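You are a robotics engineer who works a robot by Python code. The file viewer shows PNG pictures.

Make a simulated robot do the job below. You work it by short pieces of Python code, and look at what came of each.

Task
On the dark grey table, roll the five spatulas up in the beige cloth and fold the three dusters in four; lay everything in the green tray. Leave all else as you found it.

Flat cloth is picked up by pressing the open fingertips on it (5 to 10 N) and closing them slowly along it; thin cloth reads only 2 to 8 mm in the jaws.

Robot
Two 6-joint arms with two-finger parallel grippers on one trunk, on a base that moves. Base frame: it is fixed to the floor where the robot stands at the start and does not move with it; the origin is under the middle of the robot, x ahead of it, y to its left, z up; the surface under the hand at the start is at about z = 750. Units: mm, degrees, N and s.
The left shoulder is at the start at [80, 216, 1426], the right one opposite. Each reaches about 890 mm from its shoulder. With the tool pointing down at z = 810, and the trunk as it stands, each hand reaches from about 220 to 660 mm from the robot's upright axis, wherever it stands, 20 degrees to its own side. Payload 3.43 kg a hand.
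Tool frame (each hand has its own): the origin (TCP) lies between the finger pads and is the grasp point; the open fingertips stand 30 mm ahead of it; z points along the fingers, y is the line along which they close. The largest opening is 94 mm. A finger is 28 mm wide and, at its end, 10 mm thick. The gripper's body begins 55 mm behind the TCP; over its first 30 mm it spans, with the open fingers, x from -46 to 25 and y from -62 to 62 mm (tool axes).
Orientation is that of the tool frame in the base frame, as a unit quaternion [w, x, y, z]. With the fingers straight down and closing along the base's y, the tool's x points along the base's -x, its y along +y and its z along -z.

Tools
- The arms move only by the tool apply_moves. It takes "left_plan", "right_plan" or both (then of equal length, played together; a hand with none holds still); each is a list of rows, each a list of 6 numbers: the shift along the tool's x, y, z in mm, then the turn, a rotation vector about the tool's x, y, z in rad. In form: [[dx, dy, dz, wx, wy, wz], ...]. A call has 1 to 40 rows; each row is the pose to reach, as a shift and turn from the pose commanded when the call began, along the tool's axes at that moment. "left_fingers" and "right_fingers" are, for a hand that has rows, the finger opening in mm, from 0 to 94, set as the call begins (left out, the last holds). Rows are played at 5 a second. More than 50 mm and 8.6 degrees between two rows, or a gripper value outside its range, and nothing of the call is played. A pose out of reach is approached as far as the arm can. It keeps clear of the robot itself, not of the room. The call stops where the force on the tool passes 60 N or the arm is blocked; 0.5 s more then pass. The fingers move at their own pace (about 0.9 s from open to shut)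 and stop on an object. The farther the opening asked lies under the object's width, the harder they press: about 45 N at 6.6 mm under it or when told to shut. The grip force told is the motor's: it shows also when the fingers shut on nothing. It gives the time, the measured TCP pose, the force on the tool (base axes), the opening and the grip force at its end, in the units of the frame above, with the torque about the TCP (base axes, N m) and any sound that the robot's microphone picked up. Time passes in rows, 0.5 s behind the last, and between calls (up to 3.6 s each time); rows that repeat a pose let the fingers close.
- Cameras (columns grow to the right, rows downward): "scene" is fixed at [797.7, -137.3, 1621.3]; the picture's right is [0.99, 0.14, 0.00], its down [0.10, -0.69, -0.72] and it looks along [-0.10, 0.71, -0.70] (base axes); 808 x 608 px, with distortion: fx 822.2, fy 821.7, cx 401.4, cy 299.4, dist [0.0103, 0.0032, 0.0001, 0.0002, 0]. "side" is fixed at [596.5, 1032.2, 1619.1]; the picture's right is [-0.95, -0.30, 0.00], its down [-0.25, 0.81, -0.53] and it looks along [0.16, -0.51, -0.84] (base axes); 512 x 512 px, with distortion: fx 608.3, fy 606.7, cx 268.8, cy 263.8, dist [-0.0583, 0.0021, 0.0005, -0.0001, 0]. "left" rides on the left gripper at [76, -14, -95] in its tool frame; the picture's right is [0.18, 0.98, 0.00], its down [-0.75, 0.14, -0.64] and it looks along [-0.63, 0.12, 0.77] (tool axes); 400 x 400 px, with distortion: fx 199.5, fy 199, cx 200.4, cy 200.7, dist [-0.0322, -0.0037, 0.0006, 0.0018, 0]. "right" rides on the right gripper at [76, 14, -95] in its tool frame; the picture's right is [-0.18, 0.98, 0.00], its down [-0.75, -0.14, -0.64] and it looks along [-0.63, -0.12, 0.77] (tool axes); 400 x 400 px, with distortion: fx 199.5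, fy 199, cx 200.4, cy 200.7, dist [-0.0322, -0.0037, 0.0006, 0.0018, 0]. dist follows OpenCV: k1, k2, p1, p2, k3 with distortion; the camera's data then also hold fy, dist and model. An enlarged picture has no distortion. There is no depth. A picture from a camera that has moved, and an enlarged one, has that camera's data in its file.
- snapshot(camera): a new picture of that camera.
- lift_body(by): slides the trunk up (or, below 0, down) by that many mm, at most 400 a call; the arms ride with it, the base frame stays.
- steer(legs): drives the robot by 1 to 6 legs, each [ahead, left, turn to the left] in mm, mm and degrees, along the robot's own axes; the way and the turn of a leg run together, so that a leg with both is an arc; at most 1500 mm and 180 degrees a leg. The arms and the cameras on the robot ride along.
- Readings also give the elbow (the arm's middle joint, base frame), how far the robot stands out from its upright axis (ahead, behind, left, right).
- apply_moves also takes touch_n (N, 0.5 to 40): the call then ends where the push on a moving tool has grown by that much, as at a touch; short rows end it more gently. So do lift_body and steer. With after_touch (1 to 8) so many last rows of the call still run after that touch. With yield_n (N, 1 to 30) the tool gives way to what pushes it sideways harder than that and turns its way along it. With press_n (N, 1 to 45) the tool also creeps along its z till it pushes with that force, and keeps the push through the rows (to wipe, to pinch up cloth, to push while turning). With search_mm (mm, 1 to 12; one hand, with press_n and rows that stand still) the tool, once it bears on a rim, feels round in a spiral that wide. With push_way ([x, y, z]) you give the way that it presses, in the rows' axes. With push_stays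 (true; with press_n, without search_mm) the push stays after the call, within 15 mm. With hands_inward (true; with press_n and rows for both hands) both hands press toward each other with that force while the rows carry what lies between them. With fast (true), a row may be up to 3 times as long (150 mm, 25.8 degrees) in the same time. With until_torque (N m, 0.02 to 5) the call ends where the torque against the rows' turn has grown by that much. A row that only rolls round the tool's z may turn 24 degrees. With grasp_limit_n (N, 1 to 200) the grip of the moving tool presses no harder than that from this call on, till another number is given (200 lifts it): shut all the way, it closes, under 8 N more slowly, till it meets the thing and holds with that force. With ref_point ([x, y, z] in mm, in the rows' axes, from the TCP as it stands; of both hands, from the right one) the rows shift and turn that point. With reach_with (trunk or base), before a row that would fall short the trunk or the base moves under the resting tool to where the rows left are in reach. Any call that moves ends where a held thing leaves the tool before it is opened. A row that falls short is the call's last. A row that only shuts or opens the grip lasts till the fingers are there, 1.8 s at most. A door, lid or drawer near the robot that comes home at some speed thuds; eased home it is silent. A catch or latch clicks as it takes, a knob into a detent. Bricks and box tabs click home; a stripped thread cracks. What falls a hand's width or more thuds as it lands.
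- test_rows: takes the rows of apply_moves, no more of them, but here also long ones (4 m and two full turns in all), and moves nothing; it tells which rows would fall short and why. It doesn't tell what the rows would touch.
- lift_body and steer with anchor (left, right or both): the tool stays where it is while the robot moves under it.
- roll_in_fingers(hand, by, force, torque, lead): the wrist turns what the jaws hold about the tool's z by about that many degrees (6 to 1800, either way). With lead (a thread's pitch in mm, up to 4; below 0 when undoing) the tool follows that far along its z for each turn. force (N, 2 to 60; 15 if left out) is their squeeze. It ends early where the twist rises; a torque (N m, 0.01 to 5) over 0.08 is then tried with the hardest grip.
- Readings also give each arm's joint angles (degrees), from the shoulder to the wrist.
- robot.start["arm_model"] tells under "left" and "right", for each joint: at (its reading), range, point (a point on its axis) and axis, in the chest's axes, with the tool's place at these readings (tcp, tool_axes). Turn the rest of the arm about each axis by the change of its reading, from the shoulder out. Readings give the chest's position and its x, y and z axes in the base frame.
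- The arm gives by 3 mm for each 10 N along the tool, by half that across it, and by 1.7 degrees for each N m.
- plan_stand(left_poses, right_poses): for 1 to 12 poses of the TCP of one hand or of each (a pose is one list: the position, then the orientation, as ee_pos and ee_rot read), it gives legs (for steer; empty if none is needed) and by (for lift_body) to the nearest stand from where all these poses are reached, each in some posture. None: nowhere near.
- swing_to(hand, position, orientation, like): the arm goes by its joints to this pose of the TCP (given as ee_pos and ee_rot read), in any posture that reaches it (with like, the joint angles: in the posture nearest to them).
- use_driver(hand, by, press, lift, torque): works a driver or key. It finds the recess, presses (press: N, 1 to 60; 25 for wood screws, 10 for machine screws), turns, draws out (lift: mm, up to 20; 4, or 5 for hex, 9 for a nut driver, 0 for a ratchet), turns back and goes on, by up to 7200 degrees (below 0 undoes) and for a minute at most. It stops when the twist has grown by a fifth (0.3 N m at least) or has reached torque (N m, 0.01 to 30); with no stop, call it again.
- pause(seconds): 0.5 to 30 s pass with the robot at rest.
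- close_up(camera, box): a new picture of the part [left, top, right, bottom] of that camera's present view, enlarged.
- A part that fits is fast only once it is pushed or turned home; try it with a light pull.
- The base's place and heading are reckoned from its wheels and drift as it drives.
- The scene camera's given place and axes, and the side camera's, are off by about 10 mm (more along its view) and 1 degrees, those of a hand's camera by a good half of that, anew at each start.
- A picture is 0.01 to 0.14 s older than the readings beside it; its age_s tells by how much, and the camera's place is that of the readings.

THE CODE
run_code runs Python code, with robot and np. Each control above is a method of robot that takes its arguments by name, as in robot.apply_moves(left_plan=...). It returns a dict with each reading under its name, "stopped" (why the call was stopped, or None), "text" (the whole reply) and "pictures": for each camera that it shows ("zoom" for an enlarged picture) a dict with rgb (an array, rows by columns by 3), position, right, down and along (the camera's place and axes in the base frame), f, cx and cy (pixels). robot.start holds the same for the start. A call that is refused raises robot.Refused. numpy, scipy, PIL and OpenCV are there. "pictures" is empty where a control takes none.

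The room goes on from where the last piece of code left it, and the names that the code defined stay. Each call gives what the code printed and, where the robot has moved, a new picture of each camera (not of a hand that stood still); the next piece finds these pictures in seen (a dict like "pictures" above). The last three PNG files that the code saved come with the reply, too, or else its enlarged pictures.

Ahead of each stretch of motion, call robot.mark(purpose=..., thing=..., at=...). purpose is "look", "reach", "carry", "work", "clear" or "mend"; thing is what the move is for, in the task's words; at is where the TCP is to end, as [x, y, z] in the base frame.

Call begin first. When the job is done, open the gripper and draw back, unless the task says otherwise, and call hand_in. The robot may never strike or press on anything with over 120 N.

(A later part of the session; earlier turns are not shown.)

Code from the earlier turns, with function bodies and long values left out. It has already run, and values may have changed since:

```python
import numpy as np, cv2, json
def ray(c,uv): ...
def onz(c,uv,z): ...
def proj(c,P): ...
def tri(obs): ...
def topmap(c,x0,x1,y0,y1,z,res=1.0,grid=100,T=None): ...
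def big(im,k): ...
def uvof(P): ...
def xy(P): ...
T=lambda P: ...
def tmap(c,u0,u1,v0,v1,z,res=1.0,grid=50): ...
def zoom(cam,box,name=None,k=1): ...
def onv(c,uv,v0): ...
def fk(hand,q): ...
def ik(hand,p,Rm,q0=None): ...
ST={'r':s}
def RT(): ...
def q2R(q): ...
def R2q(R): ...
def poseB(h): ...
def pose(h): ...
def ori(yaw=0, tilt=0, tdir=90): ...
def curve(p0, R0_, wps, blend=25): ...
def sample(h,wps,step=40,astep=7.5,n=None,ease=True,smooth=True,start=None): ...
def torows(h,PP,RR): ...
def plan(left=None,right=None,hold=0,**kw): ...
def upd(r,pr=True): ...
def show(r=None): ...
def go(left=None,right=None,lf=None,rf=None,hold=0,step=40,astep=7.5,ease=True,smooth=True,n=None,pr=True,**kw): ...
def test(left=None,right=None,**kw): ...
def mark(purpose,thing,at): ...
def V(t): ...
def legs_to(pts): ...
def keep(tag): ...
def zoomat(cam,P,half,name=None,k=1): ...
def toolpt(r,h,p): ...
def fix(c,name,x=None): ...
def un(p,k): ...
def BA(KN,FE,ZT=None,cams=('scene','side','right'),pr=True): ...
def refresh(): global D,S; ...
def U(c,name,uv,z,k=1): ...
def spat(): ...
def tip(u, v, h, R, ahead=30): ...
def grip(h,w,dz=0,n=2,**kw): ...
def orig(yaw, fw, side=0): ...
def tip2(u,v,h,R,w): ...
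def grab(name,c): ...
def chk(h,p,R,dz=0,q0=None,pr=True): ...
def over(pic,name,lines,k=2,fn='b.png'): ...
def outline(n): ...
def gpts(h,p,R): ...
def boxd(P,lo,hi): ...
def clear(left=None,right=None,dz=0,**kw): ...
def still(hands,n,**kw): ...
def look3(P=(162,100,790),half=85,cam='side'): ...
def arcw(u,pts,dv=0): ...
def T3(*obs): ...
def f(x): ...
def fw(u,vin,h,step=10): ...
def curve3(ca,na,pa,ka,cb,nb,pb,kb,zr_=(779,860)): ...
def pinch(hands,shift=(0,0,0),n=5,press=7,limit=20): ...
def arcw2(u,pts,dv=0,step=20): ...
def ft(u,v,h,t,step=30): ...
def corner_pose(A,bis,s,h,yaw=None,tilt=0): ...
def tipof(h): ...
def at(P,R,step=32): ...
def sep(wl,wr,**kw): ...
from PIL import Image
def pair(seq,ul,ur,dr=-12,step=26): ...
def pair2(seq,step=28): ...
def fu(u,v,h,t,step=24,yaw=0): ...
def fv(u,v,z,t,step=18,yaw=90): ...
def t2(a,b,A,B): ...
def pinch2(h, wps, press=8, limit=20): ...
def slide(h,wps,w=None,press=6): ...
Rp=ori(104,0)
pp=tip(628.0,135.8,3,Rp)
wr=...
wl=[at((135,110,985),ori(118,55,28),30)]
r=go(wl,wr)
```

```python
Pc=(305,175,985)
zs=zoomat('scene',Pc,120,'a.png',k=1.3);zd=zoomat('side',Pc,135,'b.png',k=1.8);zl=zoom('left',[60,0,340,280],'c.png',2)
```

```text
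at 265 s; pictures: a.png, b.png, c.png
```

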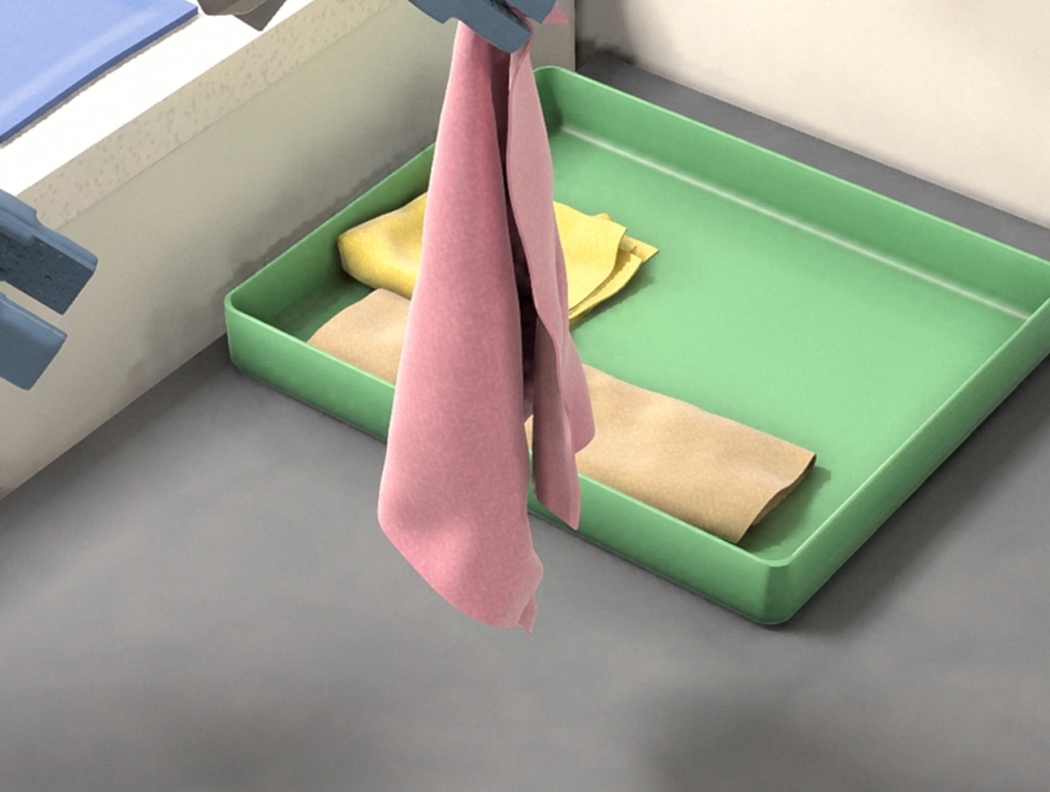

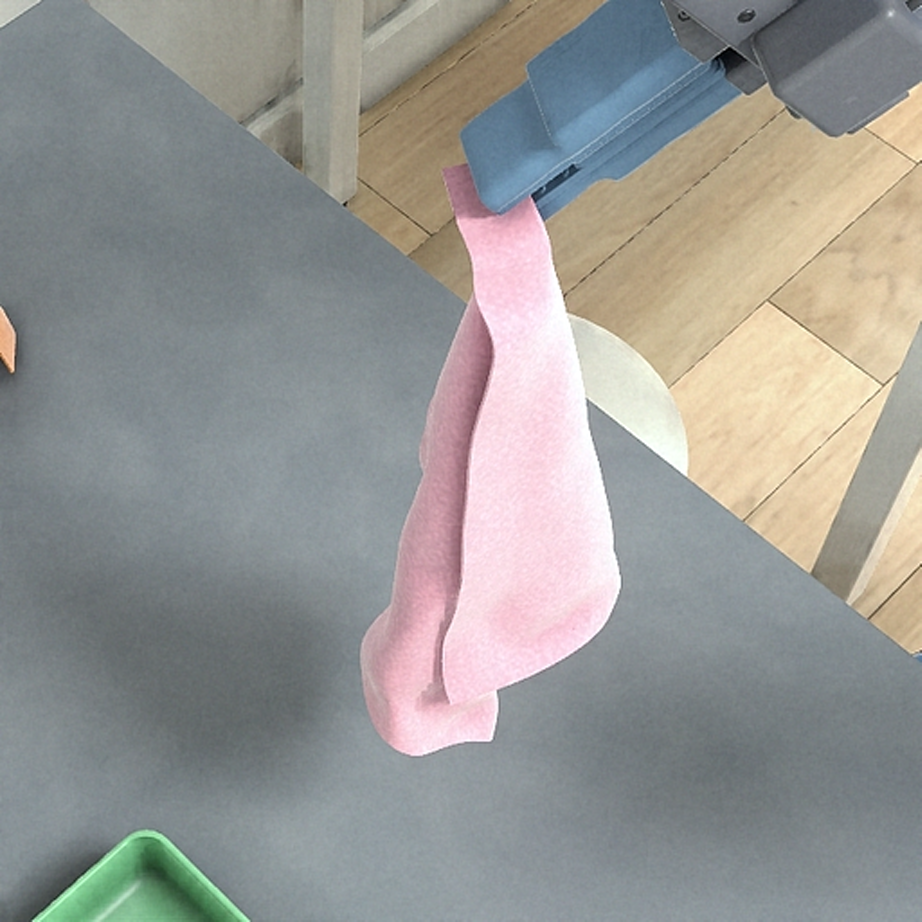

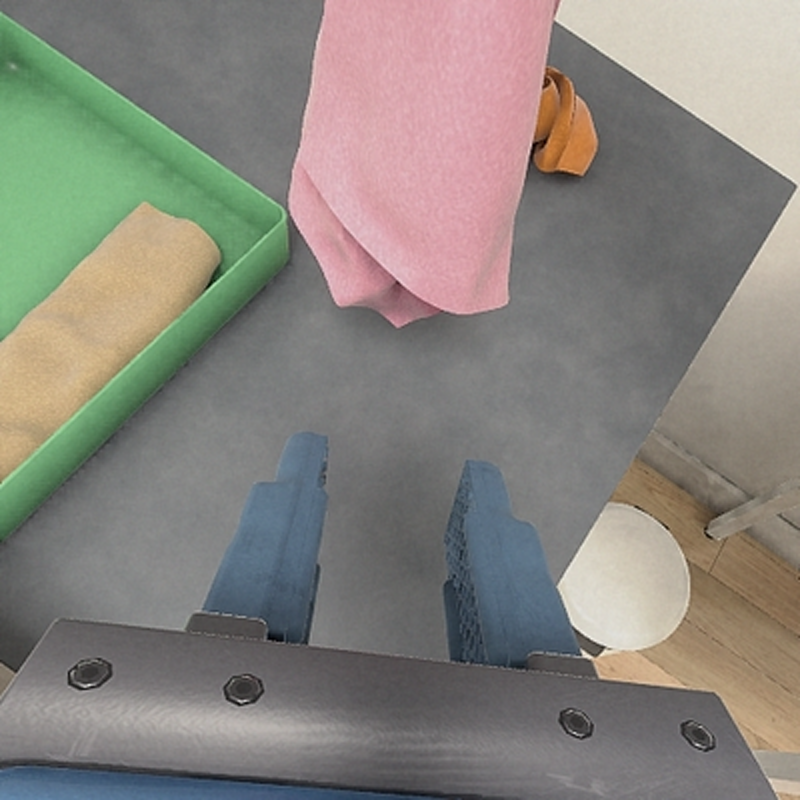

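```python
print('Q',T3((zd,'side',(448,704),1.8),(zl,'left',(299,160),2)))
print('diag',T3((zs,'scene',(531,632),1.3),(zl,'left',(400,327),2)))
print('pt',T3((zd,'side',(492,741),1.8),(zl,'left',(336,306),2)))
print('hem');curve3(zd,'side',[(490,692),(540,670),(590,635),(615,600),(620,575)],1.8,zl,'left',[(299,160),(330,205),(370,255),(410,293),(450,313),(480,313),(508,304)],2,(820,1100))
print('edge2');curve3(zd,'side',[(442,660),(447,625),(461,590),(463,530)],1.8,zl,'left',[(299,160),(303,120),(312,80),(316,40),(325,0)],2,(820,1100))
zr=zoom('right',[220,40,400,220],'a.png',2)
```

```text
Q (array([254.7, 231.8, 947.7]), [0.1, 0.1])
diag (array([293.5, 187.8, 847.3]), [1.5, 1.5])
pt (array([250.2, 207.1, 885.4]), [0.3, 0.3])
hem
(490, 692) [245.9 220.3 953.2] 0.1
(540, 670) [240.5 199.7 948.8] 0.1
(590, 635) [239.7 172.2 939. ] 0.1
(615, 600) [244.1 152.2 933.5] 0.2
(620, 575) [250.5 141.4 930.5] 0.1
edge2
(442, 660) [260.7 230.4 971.2] 0.1
(447, 625) [262.5 227.6 990.8] 0.1
(461, 590) [ 264.1  220.3 1003.8] 6.9
(463, 530) [ 277.2  205.7 1009.5] 38.0
at 266 s; pictures: a.png
```

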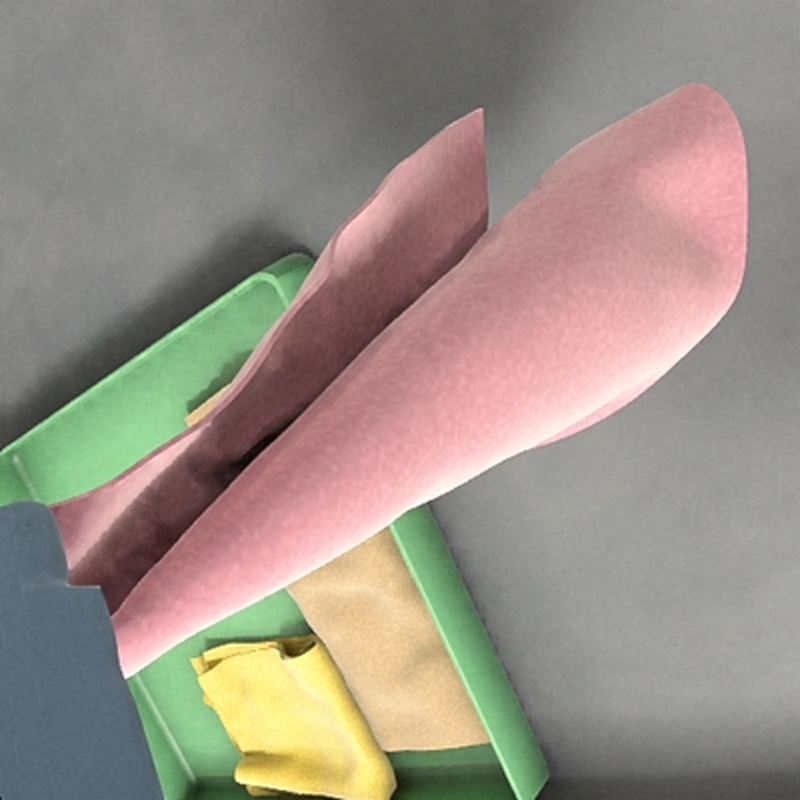

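```python
for y,t,td in [(140,46,50),(145,46,45),(150,48,40),(150,46,56)]:
    R=ori(y,t,td);chk('right',at((312,181,1140),R)[0],R,0,np.array([6,1,0,146,-20,-103,-160.]))
wr=[at((312,183,1140),ori(146,46,48),30)]
wl=[at((150,135,980),ori(88,58,-2),30)]
cl=clear(wl,wr);r=robot.test_rows(**plan(wl,wr));print(r['text'])
```

```text
right err 0.0 q [   4.    2.    0.  143.  -25. -103. -160.] elbow [ 185. -160. 1064.] wrist [ 203.   52. 1303.]
right err 0.0 q [   2.    3.    0.  142.  -30. -105. -166.] elbow [ 183. -152. 1065.] wrist [ 193.   61. 1303.]
right err 0.0 q [  -1.    3.    0.  140.  -36. -105. -172.] elbow [ 180. -151. 1065.] wrist [ 178.   69. 1297.]
right err 0.0 q [   8.    0.    0.  145.  -18. -102. -170.] elbow [ 186. -168. 1063.] wrist [ 218.   41. 1303.]
{'left ik': 0, 'left j6': -74, 'left j7': 157, 'left table': 208, 'right ik': 0, 'right j6': -106, 'right j7': 167, 'right table': 265, 'arms': 118}
every row is in reach
at 266 s; pictures: scene, side
```

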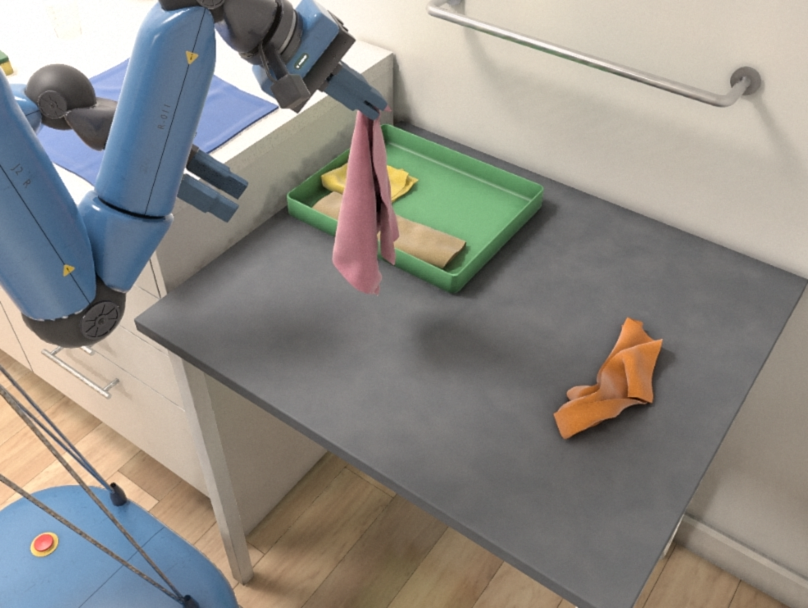

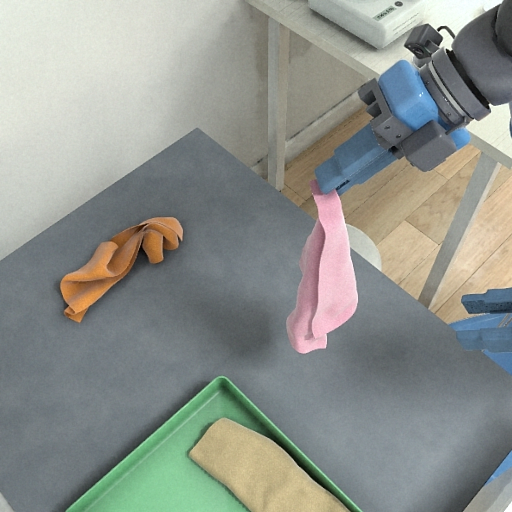

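```python
wr=[at((308,181,1145),ori(146,46,50),30)]
mark('work','pink duster',wr[-1][0]);r=go(None,wr);print(tipof('right'))
```

```text
t 268.9 stopped None chest z 1424.9
  left [ 112.5   97.5 1003.4] z [0.72, 0.39, -0.57] y [0.47, -0.88, -0.0] F [-0.3  1.7  1.4] w 37.3 g 0.1 q [-43.7, -6.7, 0.0, 114.3, 17.5, -55.1, 159.2] elb [-254.8 -205.7 1061. ]
  right [ 294.6  164.5 1166.3] z [0.46, 0.55, -0.69] y [0.81, -0.59, 0.07] F [-2.9  3.   0.1] w 2.6 g 17.2 q [3.6, 2.5, 0.0, 143.9, -25.8, -104.7, -166.2] elb [ 183.9 -154.9 1065. ]
[ 308.5  181.  1145.5]
at 269 s; pictures: scene, right, side
```

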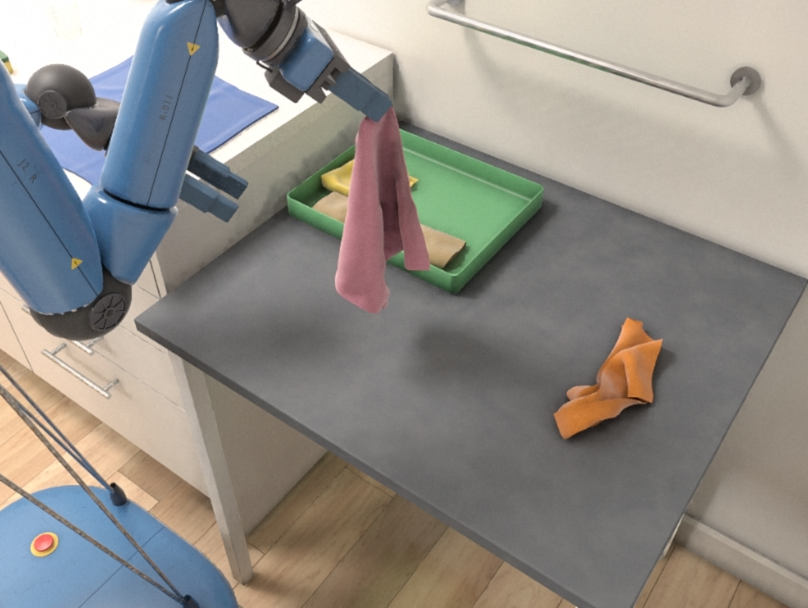

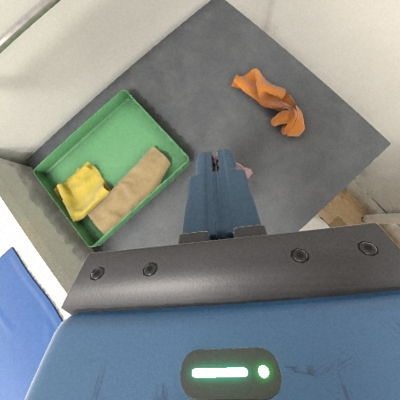

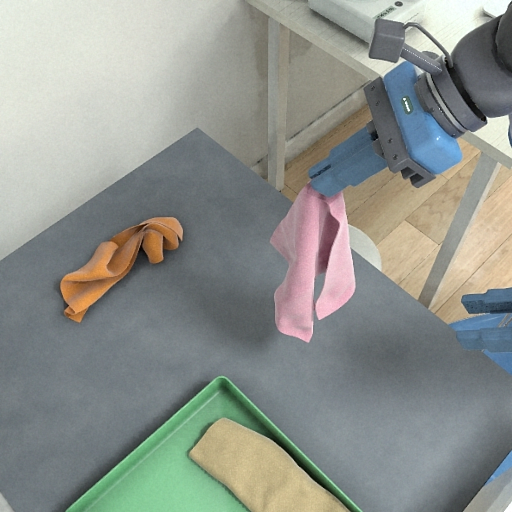

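```python
zs=zoomat('scene',Pc,120,'a.png',k=1.3);zd=zoomat('side',Pc,135,'b.png',k=1.8);zl=zoom('left',[60,0,340,280],'c.png',2)
```

```text
at 271 s; pictures: a.png, b.png, c.png
```

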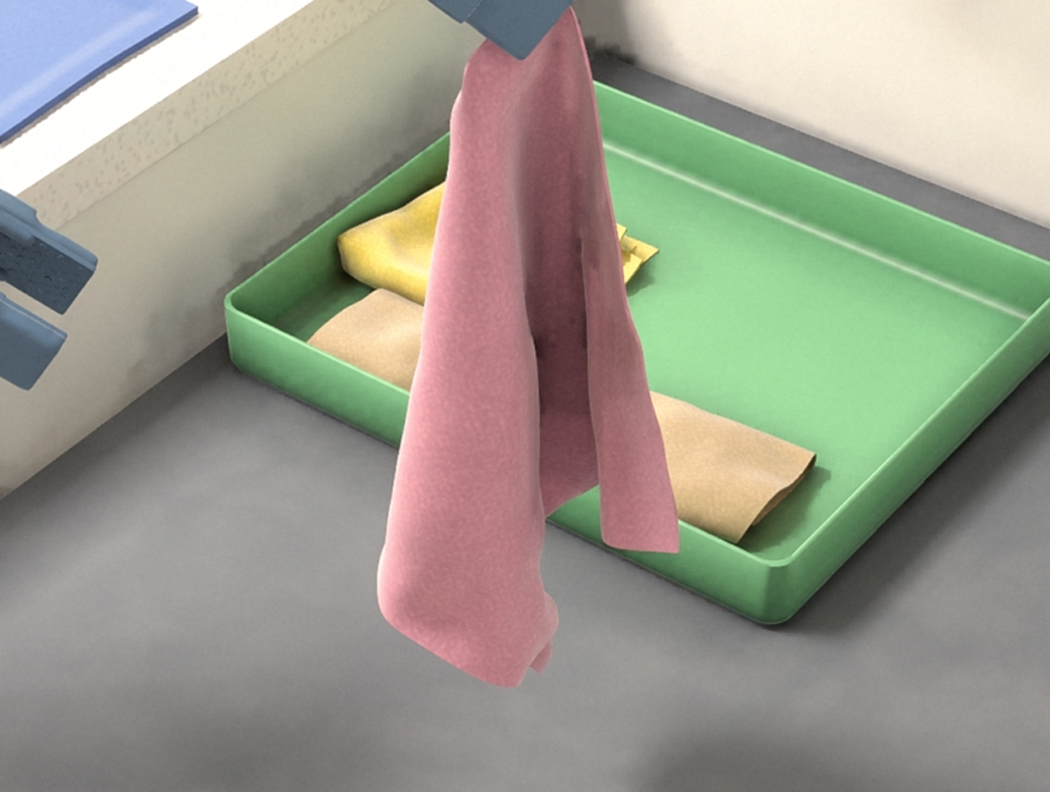

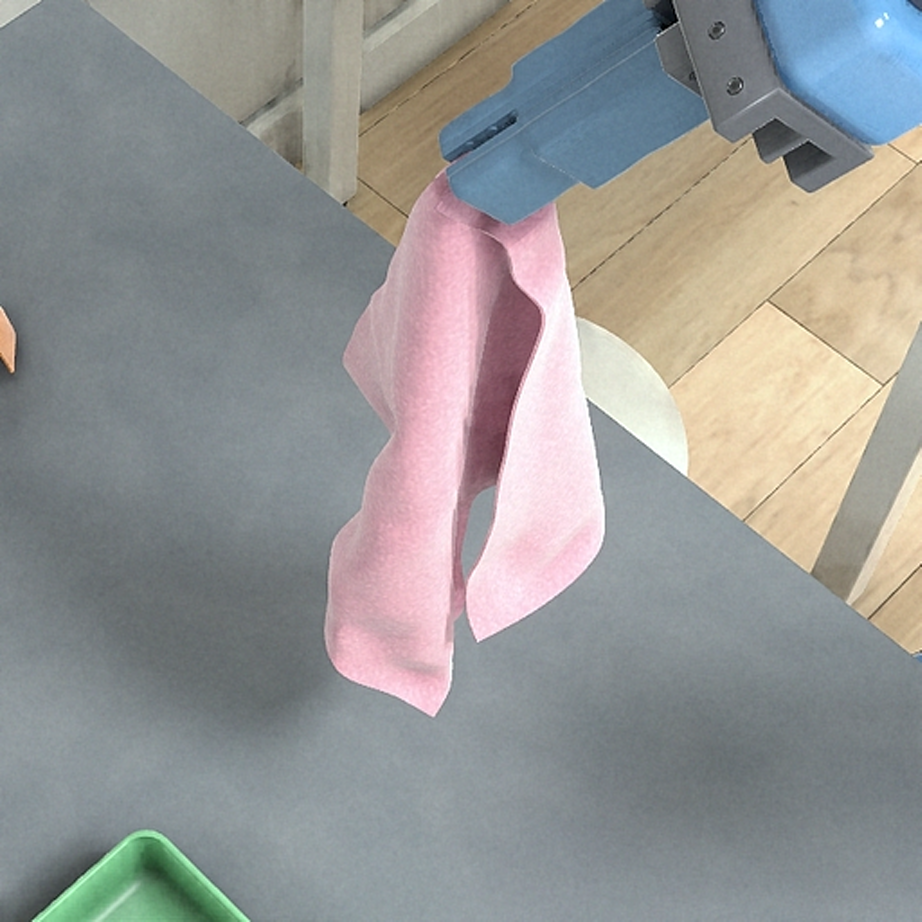

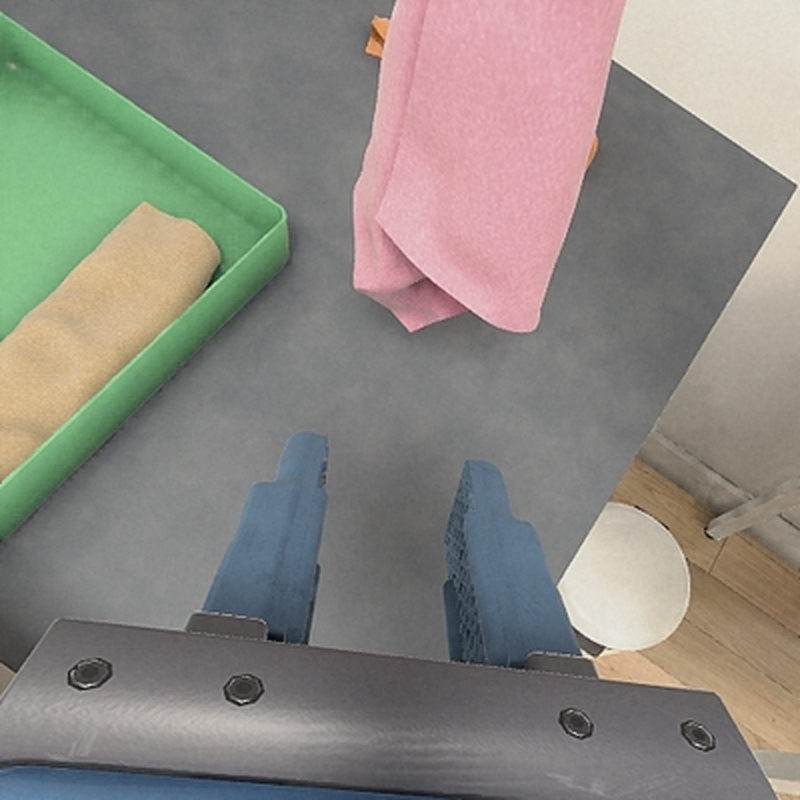

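```python
Q,e=T3((zd,'side',(477,641),1.8),(zl,'left',(376,217),2));print('Q',Q,e)
print('pt',T3((zd,'side',(434,716),1.8),(zl,'left',(354,289),2)))
print('hem');curve3(zd,'side',[(510,622),(545,602),(580,575),(602,545)],1.8,zl,'left',[(376,217),(400,250),(440,288),(480,318),(510,331),(535,331)],2,(820,1100))
print('edge2');curve3(zd,'side',[(468,615),(469,580),(485,545),(495,505),(503,450)],1.8,zl,'left',[(376,217),(386,185),(390,150),(402,100),(415,50),(428,0)],2,(820,1100))
```

```text
Q [269.3 199.4 930.9] [0.2, 0.2]
pt (array([275.4, 211.3, 874.1]), [0.3, 0.3])
hem
(510, 622) [268.  182.  923.8] 0.1
(545, 602) [264.1 167.1 925. ] 0.1
(580, 575) [263.  148.4 923.2] 0.1
(602, 545) [266.8 130.6 919.2] 0.1
edge2
(468, 615) [275.  199.2 943. ] 0.0
(469, 580) [276.8 199.1 966.8] 0.2
(485, 545) [274.9 195.2 989.2] 0.2
(495, 505) [ 275.9  191.5 1010.5] 1.7
(503, 450) [ 286.5  176.5 1016.2] 32.1
at 271 s; pictures: none, as the robot has not moved
```

```python
print([ (j['range']) for j in robot.start['arm_model']['right']['joints']] if 'joints' in robot.start['arm_model']['right'] else robot.start['arm_model']['right'])
q0=np.array(ST['r']['right_joint angles'])
for P,y,t,td in [((190,205,1140),155,46,95),((170,210,1140),160,46,100),((170,215,1135),160,42,110),((200,215,1135),155,42,105)]:
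    R=ori(y,t,td);chk('right',at(P,R)[0],R,0,q0)
for P,az,t in [((135,205,935),325,50),((135,205,935),335,55),((115,210,935),320,50),((150,205,935),330,50)]:
    R=ori(az+90,t,az);chk('left',at(P,R)[0],R,0)
```

```text
{'at': [-33.93, 16.4, 0.0, 84.82, -0.02, -101.19, 33.9], 'range': [[-107.0, 107.0], [-66.0, 124.0], [0.0, 0.0], [2.0, 147.0], [-164.0, 164.0], [-115.0, 115.0], [-172.0, 172.0]], 'point': [[79.7, -215.8, 102.1], [79.7, -215.8, 0.2], [105.2, -198.6, -104.1], [194.1, -138.8, -337.0], [282.8, -79.2, -353.5], [458.6, 39.1, -311.5], [458.6, 39.1, -381.5]], 'axis': [[0.0002, 0.0001, -1.0], [0.5581, -0.8297, 0.0], [0.0, 0.0, 0.0], [0.5581, -0.8297, 0.0], [0.8139, 0.5475, 0.1947], [0.5581, -0.8298, 0.0004], [0.0008, 0.0001, -1.0]], 'slides': [False, False, False, False, False, False, False], 'tcp': [458.7, 39.1, -516.5], 'tool_axes': [[-1.0, -0.0003, -0.0008], [-0.0003, 1.0, 0.0001], [0.0008, 0.0001, -1.0]]}
right err 0.0 q [   5.   -0.    0.  146.    8. -100. -156.] elbow [ 184. -173. 1062.] wrist [ 205.   37. 1303.]
right err 0.0 q [   4.    1.    0.  145.   10. -100. -158.] elbow [ 183. -167. 1063.] wrist [ 199.   44. 1303.]
right err 0.0 q [   8.    5.    0.  141.   20. -107. -157.] elbow [ 191. -139. 1067.] wrist [ 224.   67. 1310.]
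right err 0.0 q [  12.    5.    0.  141.   19. -106. -156.] elbow [ 195. -141. 1067.] wrist [ 241.   63. 1310.]
left err 0.0 q [-24.  38.   0.  44.  49. -93.  78.] elbow [-144.   27. 1163.] wrist [ -13.  308. 1086.]
left err 0.0 q [-23.  31.   0.  54.  55. -88.  85.] elbow [-164.   -1. 1134.] wrist [ -40.  286. 1070.]
left err 0.0 q [-23.  42.   0.  38.  48. -96.  71.] elbow [-144.   45. 1180.] wrist [ -23.  326. 1086.]
left err 0.0 q [-26.  36.   0.  49.  50. -89.  83.] elbow [-144.   15. 1153.] wrist [  -6.  295. 1086.]
at 271 s; pictures: none, as the robot has not moved
```

```python
wr=[at((262,200,1142),ori(154,45,78),16),at((192,215,1137),ori(165,43,112),16)]
wl=[at((85,160,990),ori(92,52,2),22),at((62,250,990),ori(58,50,328),22)]
cl=clear(wl,wr);r=robot.test_rows(**plan(wl,wr));print(r['text']);sep(wl,wr)
```

```text
{'left ik': 0, 'left j6': -104, 'left j7': 152, 'left table': 221, 'right ik': 0, 'right j6': -107, 'right j7': 166, 'right table': 261, 'arms': 129}
every row is in reach
sep [247. 245. 243. 238. 230. 222. 215. 208. 202. 199.]
at 271 s; pictures: scene, side
```

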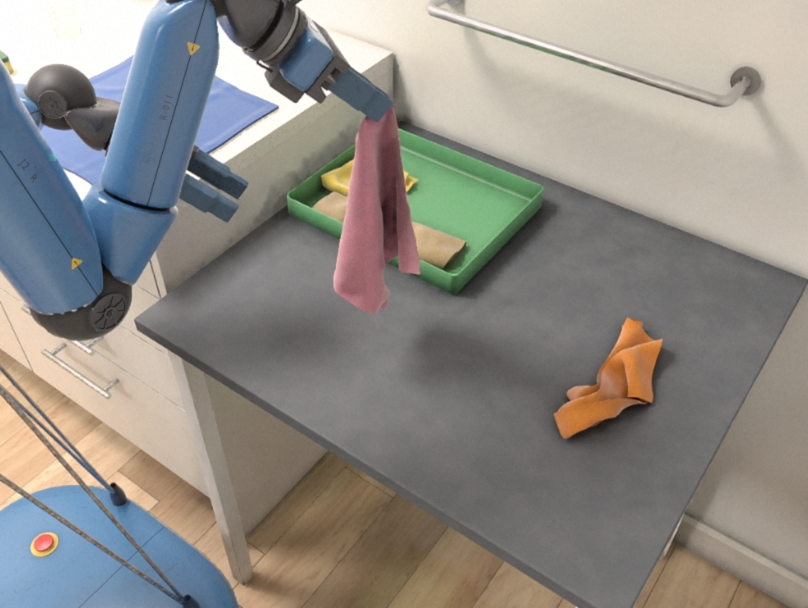

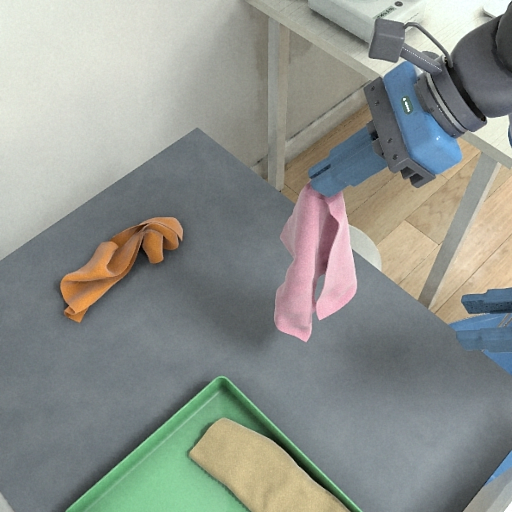

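```python
mark('reach','pink duster',wl[-1][0]);r=go(wl,wr,n=14);print(tipof('left'),tipof('right'))
```

```text
t 274.6 stopped None chest z 1424.9
  left [  43.1  263.5 1009.6] z [0.65, -0.41, -0.64] y [-0.53, -0.85, -0.0] F [ 2.4 -1.5  1.1] w 37.3 g 0.0 q [-15.6, 38.1, 0.0, 54.8, 49.6, -103.8, 81.9] elb [-180.2   40.7 1163. ]
  right [ 200.1  196.9 1158.7] z [-0.25, 0.63, -0.73] y [0.9, -0.11, -0.41] F [-1.   0.8 -0.1] w 2.6 g 17.3 q [14.0, 5.9, 0.0, 139.7, 25.1, -107.3, -163.6] elb [ 199.1 -135.  1068. ]
[ 62.7 251.3 990.4] [ 192.5  215.8 1136.7]
at 275 s; pictures: scene, right, left, side
```

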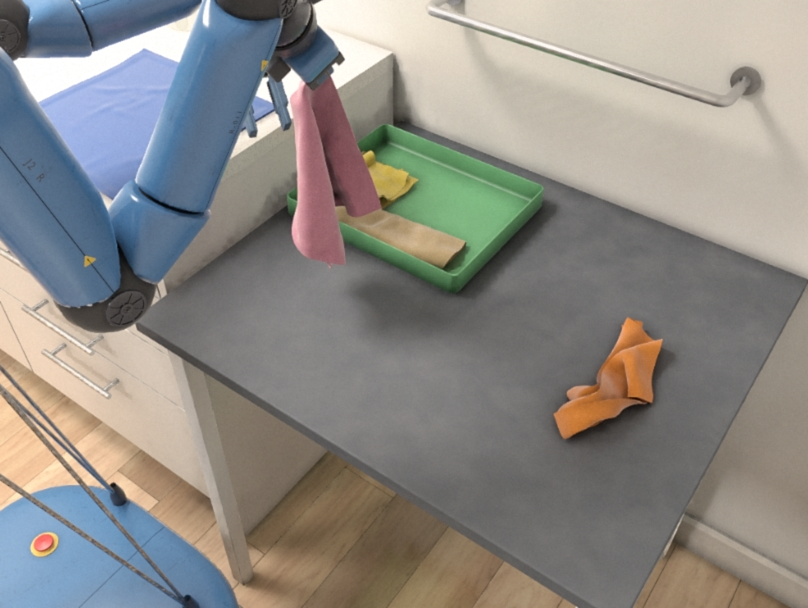

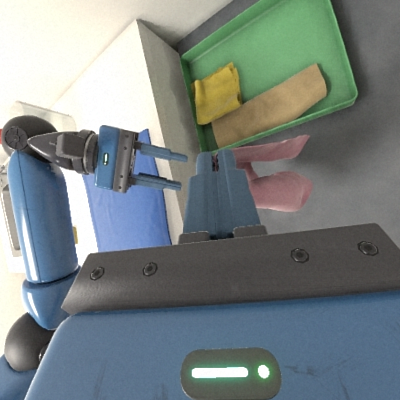

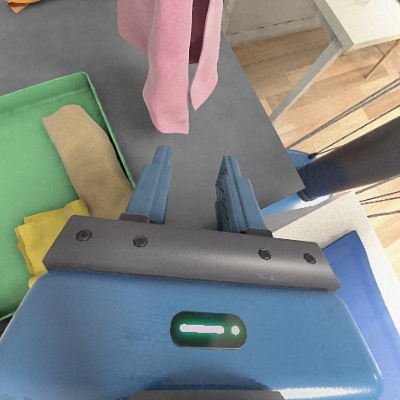

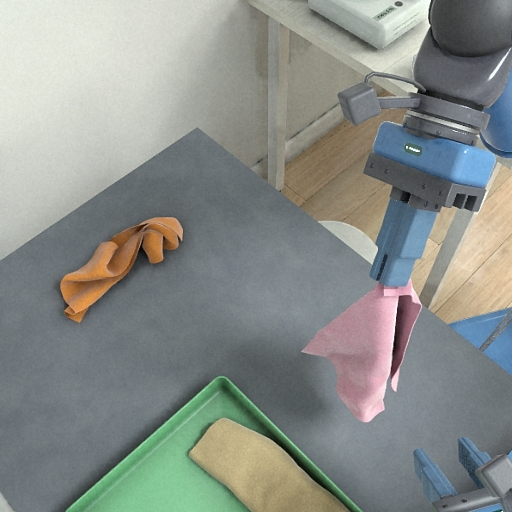

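```python
Pc=(180,210,975)
zs=zoomat('scene',Pc,110,'a.png',k=1.3);zd=zoomat('side',Pc,135,'b.png',k=1.8);zl=zoom('left',[60,0,340,280],'c.png',2)
```

```text
at 277 s; pictures: a.png, b.png, c.png
```

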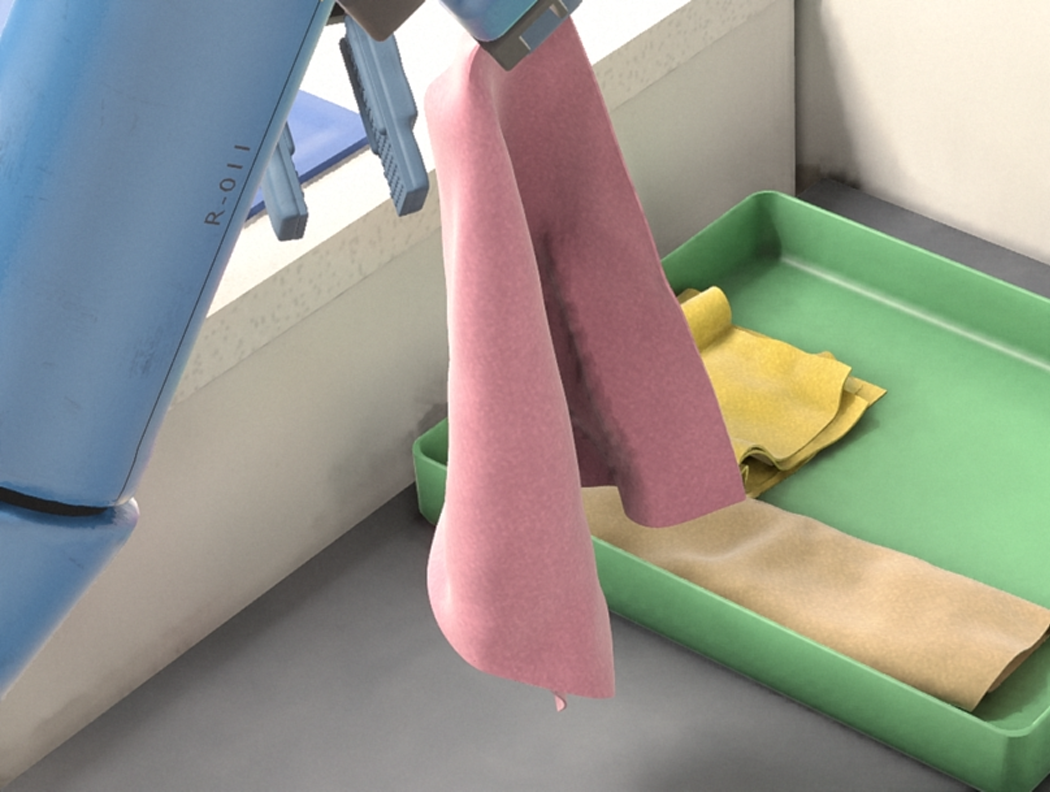

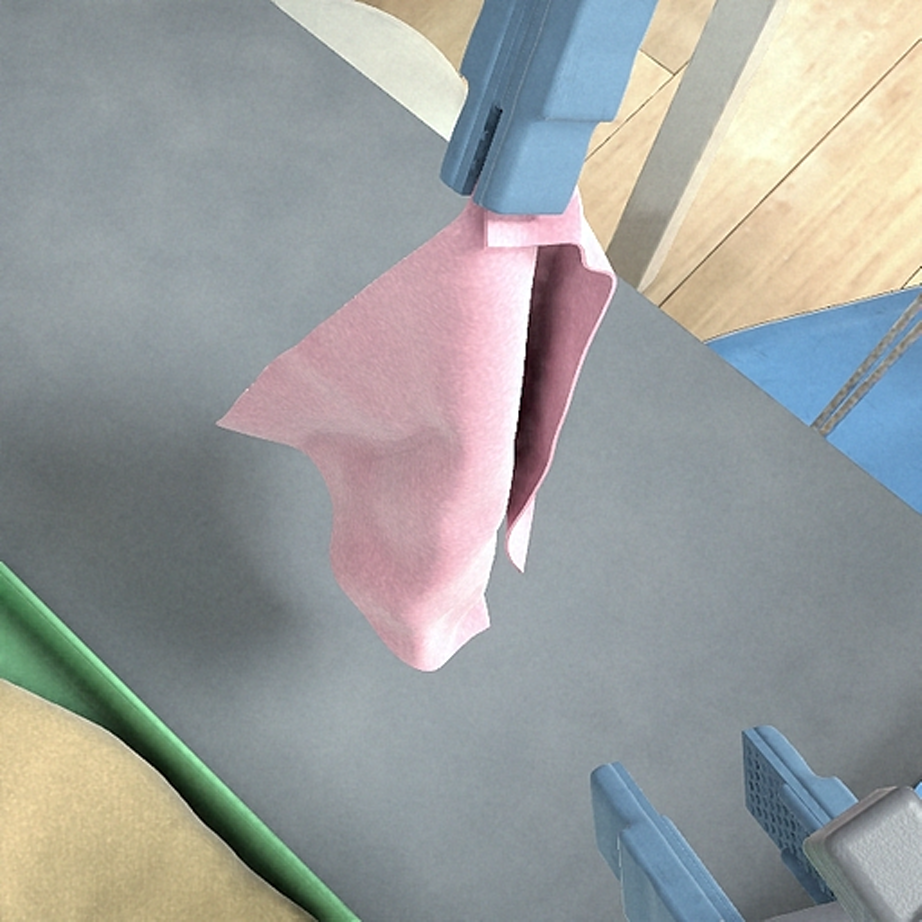

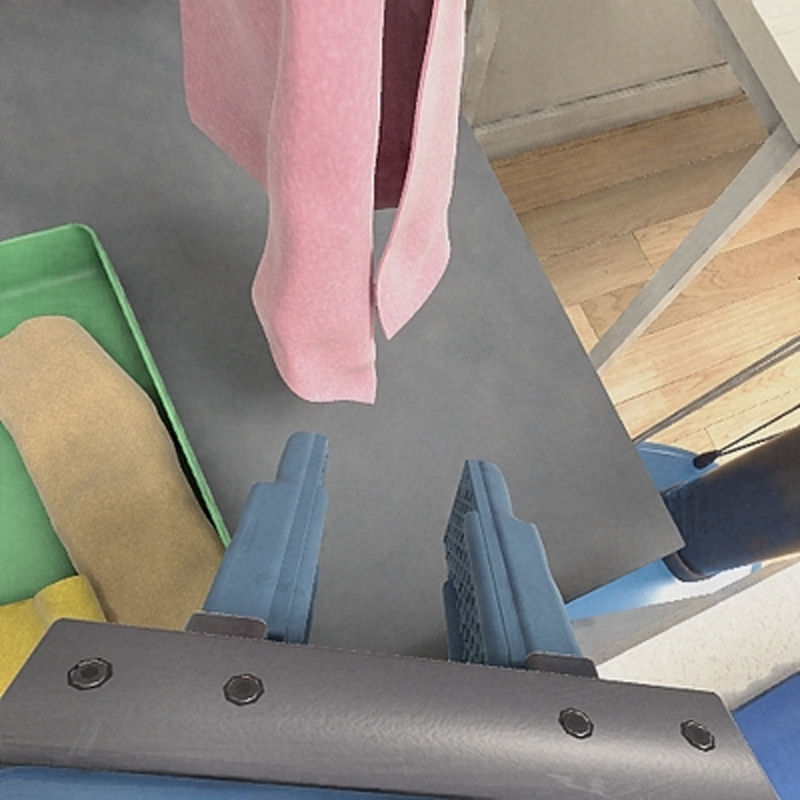

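```python
Q,e=T3((zd,'side',(523,573),1.8),(zl,'left',(388,339),2));print('Q',Q,e)
print('pt',T3((zd,'side',(490,628),1.8),(zl,'left',(375,403),2)))
print('edge2');curve3(zd,'side',[(511,555),(507,535),(520,510),(540,485),(552,450),(565,410)],1.8,zl,'left',[(388,339),(379,305),(378,278),(388,240),(403,205),(415,140),(425,70),(435,0)],2,(820,1100))
print('hem');curve3(zl,'left',[(410,318),(435,290),(449,255)],2,zd,'side',[(523,573),(527,540),(533,500),(540,460),(548,420)],1.8,(850,1000)) if False else None
zr=zoom('right',[215,105,335,225],'a.png',2)
Image.fromarray(np.hstack([tmap(fix(zd,'side'),110,270,130,290,930,0.3,10),tmap(fix(zl,'left'),110,270,130,290,930,0.3,10)])).save('b.png')
```

```text
Q [145.6 203.1 921.8] [0.3, 0.3]
pt (array([147.9, 202. , 857.7]), [0.6, 0.6])
edge2
(511, 555) [152.4 202.  923.5] 0.0
(507, 535) [155.6 205.3 942.5] 0.0
(520, 510) [155.3 204.8 964.8] 0.1
(540, 485) [153.6 201.9 984. ] 0.1
(552, 450) [ 155.2  200.4 1006.8] 0.1
(565, 410) [ 156.7  200.4 1034.5] 0.0
hem
at 277 s; pictures: a.png, b.png
```

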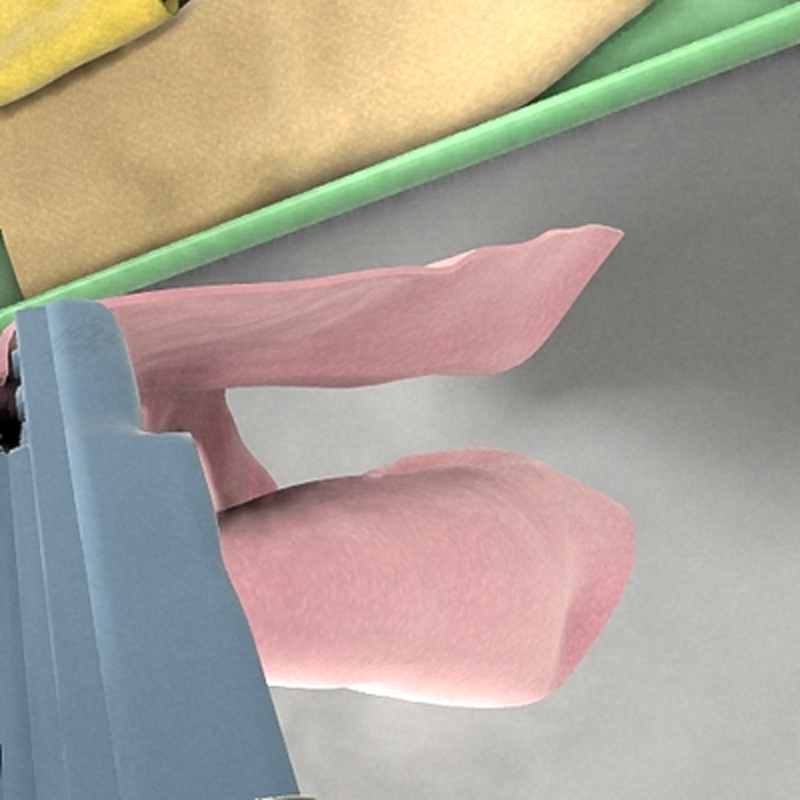

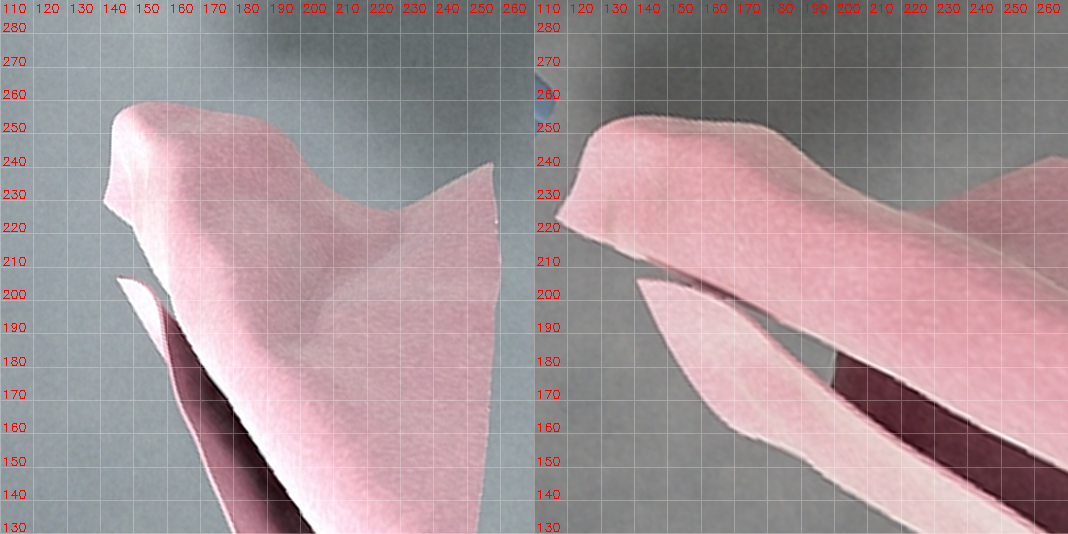

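```python
az=320;Rg=ori(az+90,52,az);n=np.array([np.cos(np.radians(az+90)),np.sin(np.radians(az+90)),0]);a_=np.array([np.cos(np.radians(az)),np.sin(np.radians(az)),0])
G=np.array([155,204,921.])+a_*15-n*15
wl=[at(G-Rg[:,2]*48,Rg,20),at(G,Rg,12)]
cl=clear(wl,None);r=robot.test_rows(**plan(wl,None));print(r['text'],G)
if 'short' not in r['text']:
    mark('reach','pink duster',wl[-1][0]);r=go(wl,None);print(tipof('left'))
    zl=zoom('left',[120,60,290,230],'a.png',2);zd=zoomat('side',G,55,'b.png',k=1.6)
```

```text
{'left ik': 0, 'left j6': -103, 'left j7': 81, 'left table': 160, 'arms': 71}
every row is in reach [156.8 182.9 921. ]
t 279.6 stopped None chest z 1424.9
  left [138.2 196.9 939. ] z [0.6, -0.51, -0.62] y [-0.65, -0.76, -0.0] F [ 2.2 -0.7  1.5] w 37.3 g 0.0 q [-27.2, 42.3, 0.0, 33.1, 50.2, -90.4, 70.8] elb [-123.7   37.8 1182. ]
  right [ 199.5  196.4 1158.4] z [-0.25, 0.63, -0.73] y [0.91, -0.11, -0.41] F [-0.5  0.2  0.2] w 2.6 g 16.8 q [13.8, 5.8, 0.0, 139.7, 25.0, -107.3, -163.6] elb [ 198.7 -136.3 1068. ]
[156.2 181.6 920.5]
at 280 s; pictures: scene, left, side, a.png, b.png
```

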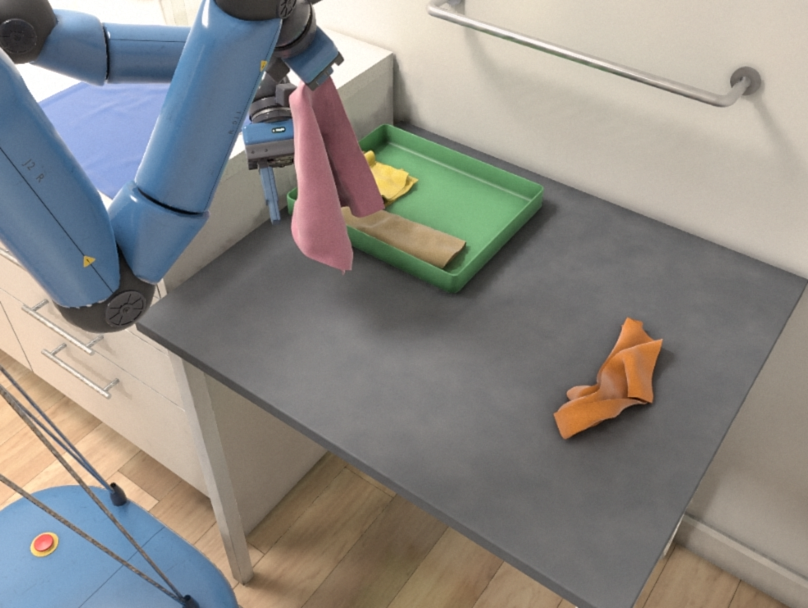

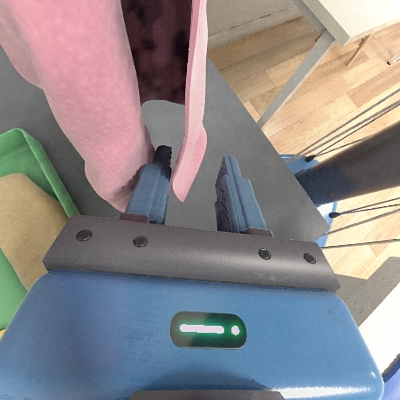

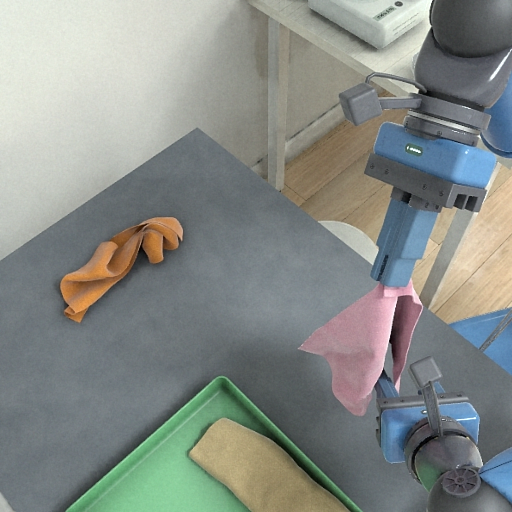

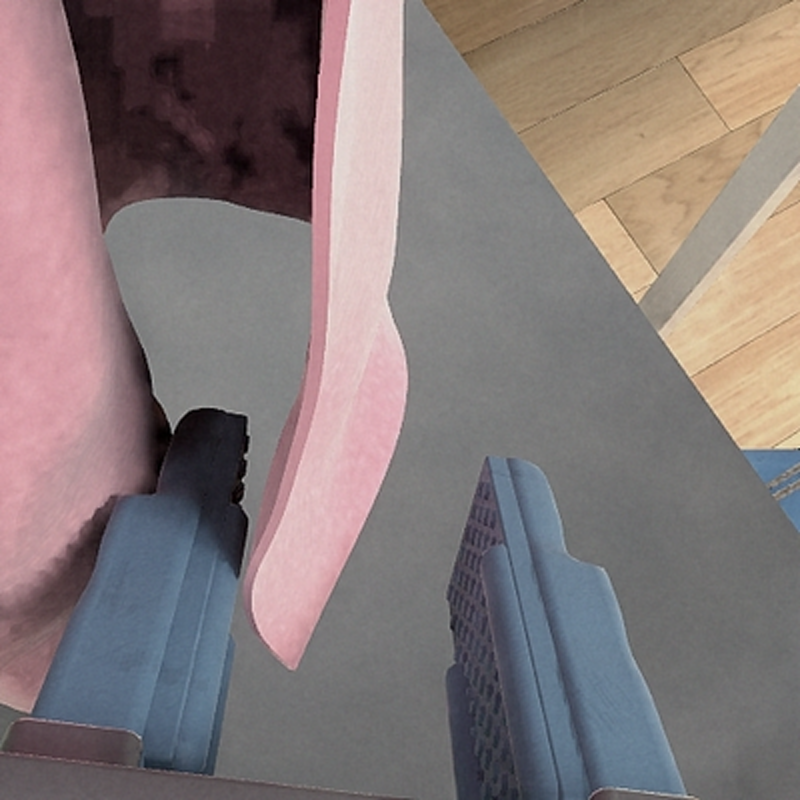

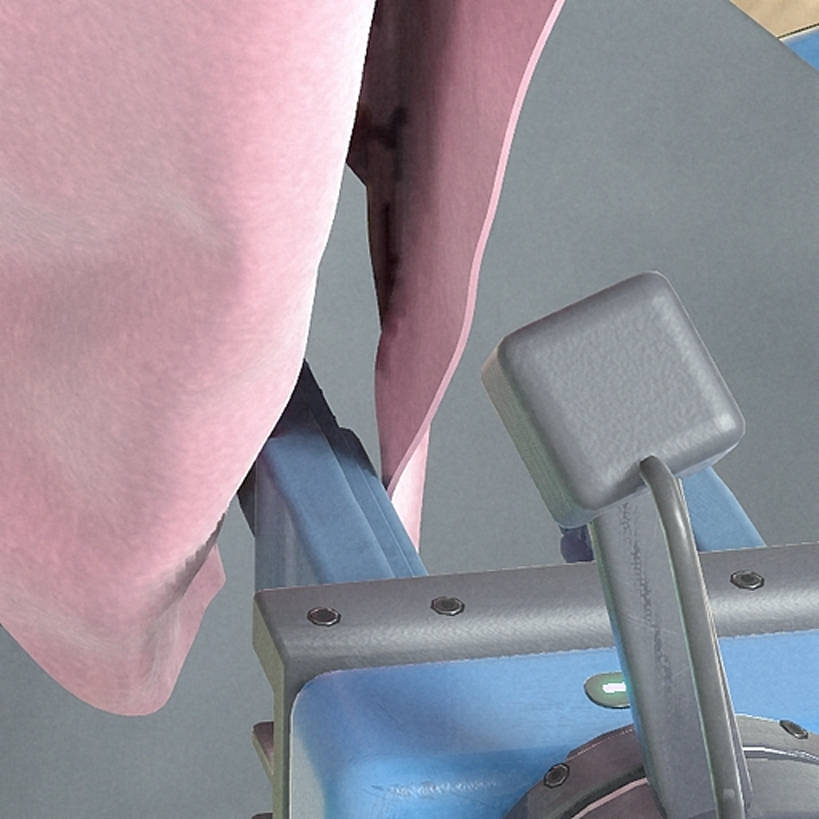

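```python
print(U(zl,'left',(293,668),922,2))
mark('work','pink duster',pose('left')[0]);r=still(('left',),4,left_fingers=0,grasp_limit_n=20)
zl=zoom('left',[120,60,290,230],'a.png',2)
```

```text
[[139.1 205.1 922. ]]
t 283.0 stopped None chest z 1424.9
  left [139.  197.2 939. ] z [0.6, -0.51, -0.62] y [-0.65, -0.76, -0.0] F [ 2.8 -1.1  1.1] w 5.9 g 19.5 q [-27.2, 42.7, 0.0, 32.3, 50.2, -90.2, 70.7] elb [-123.3   39.2 1184. ]
  right [ 199.4  196.5 1158.4] z [-0.25, 0.63, -0.73] y [0.91, -0.11, -0.41] F [-0.4  0.3  0.1] w 2.6 g 17.4 q [13.8, 5.8, 0.0, 139.7, 25.0, -107.3, -163.6] elb [ 198.7 -136.3 1068. ]
at 283 s; pictures: scene, left, side, a.png
```

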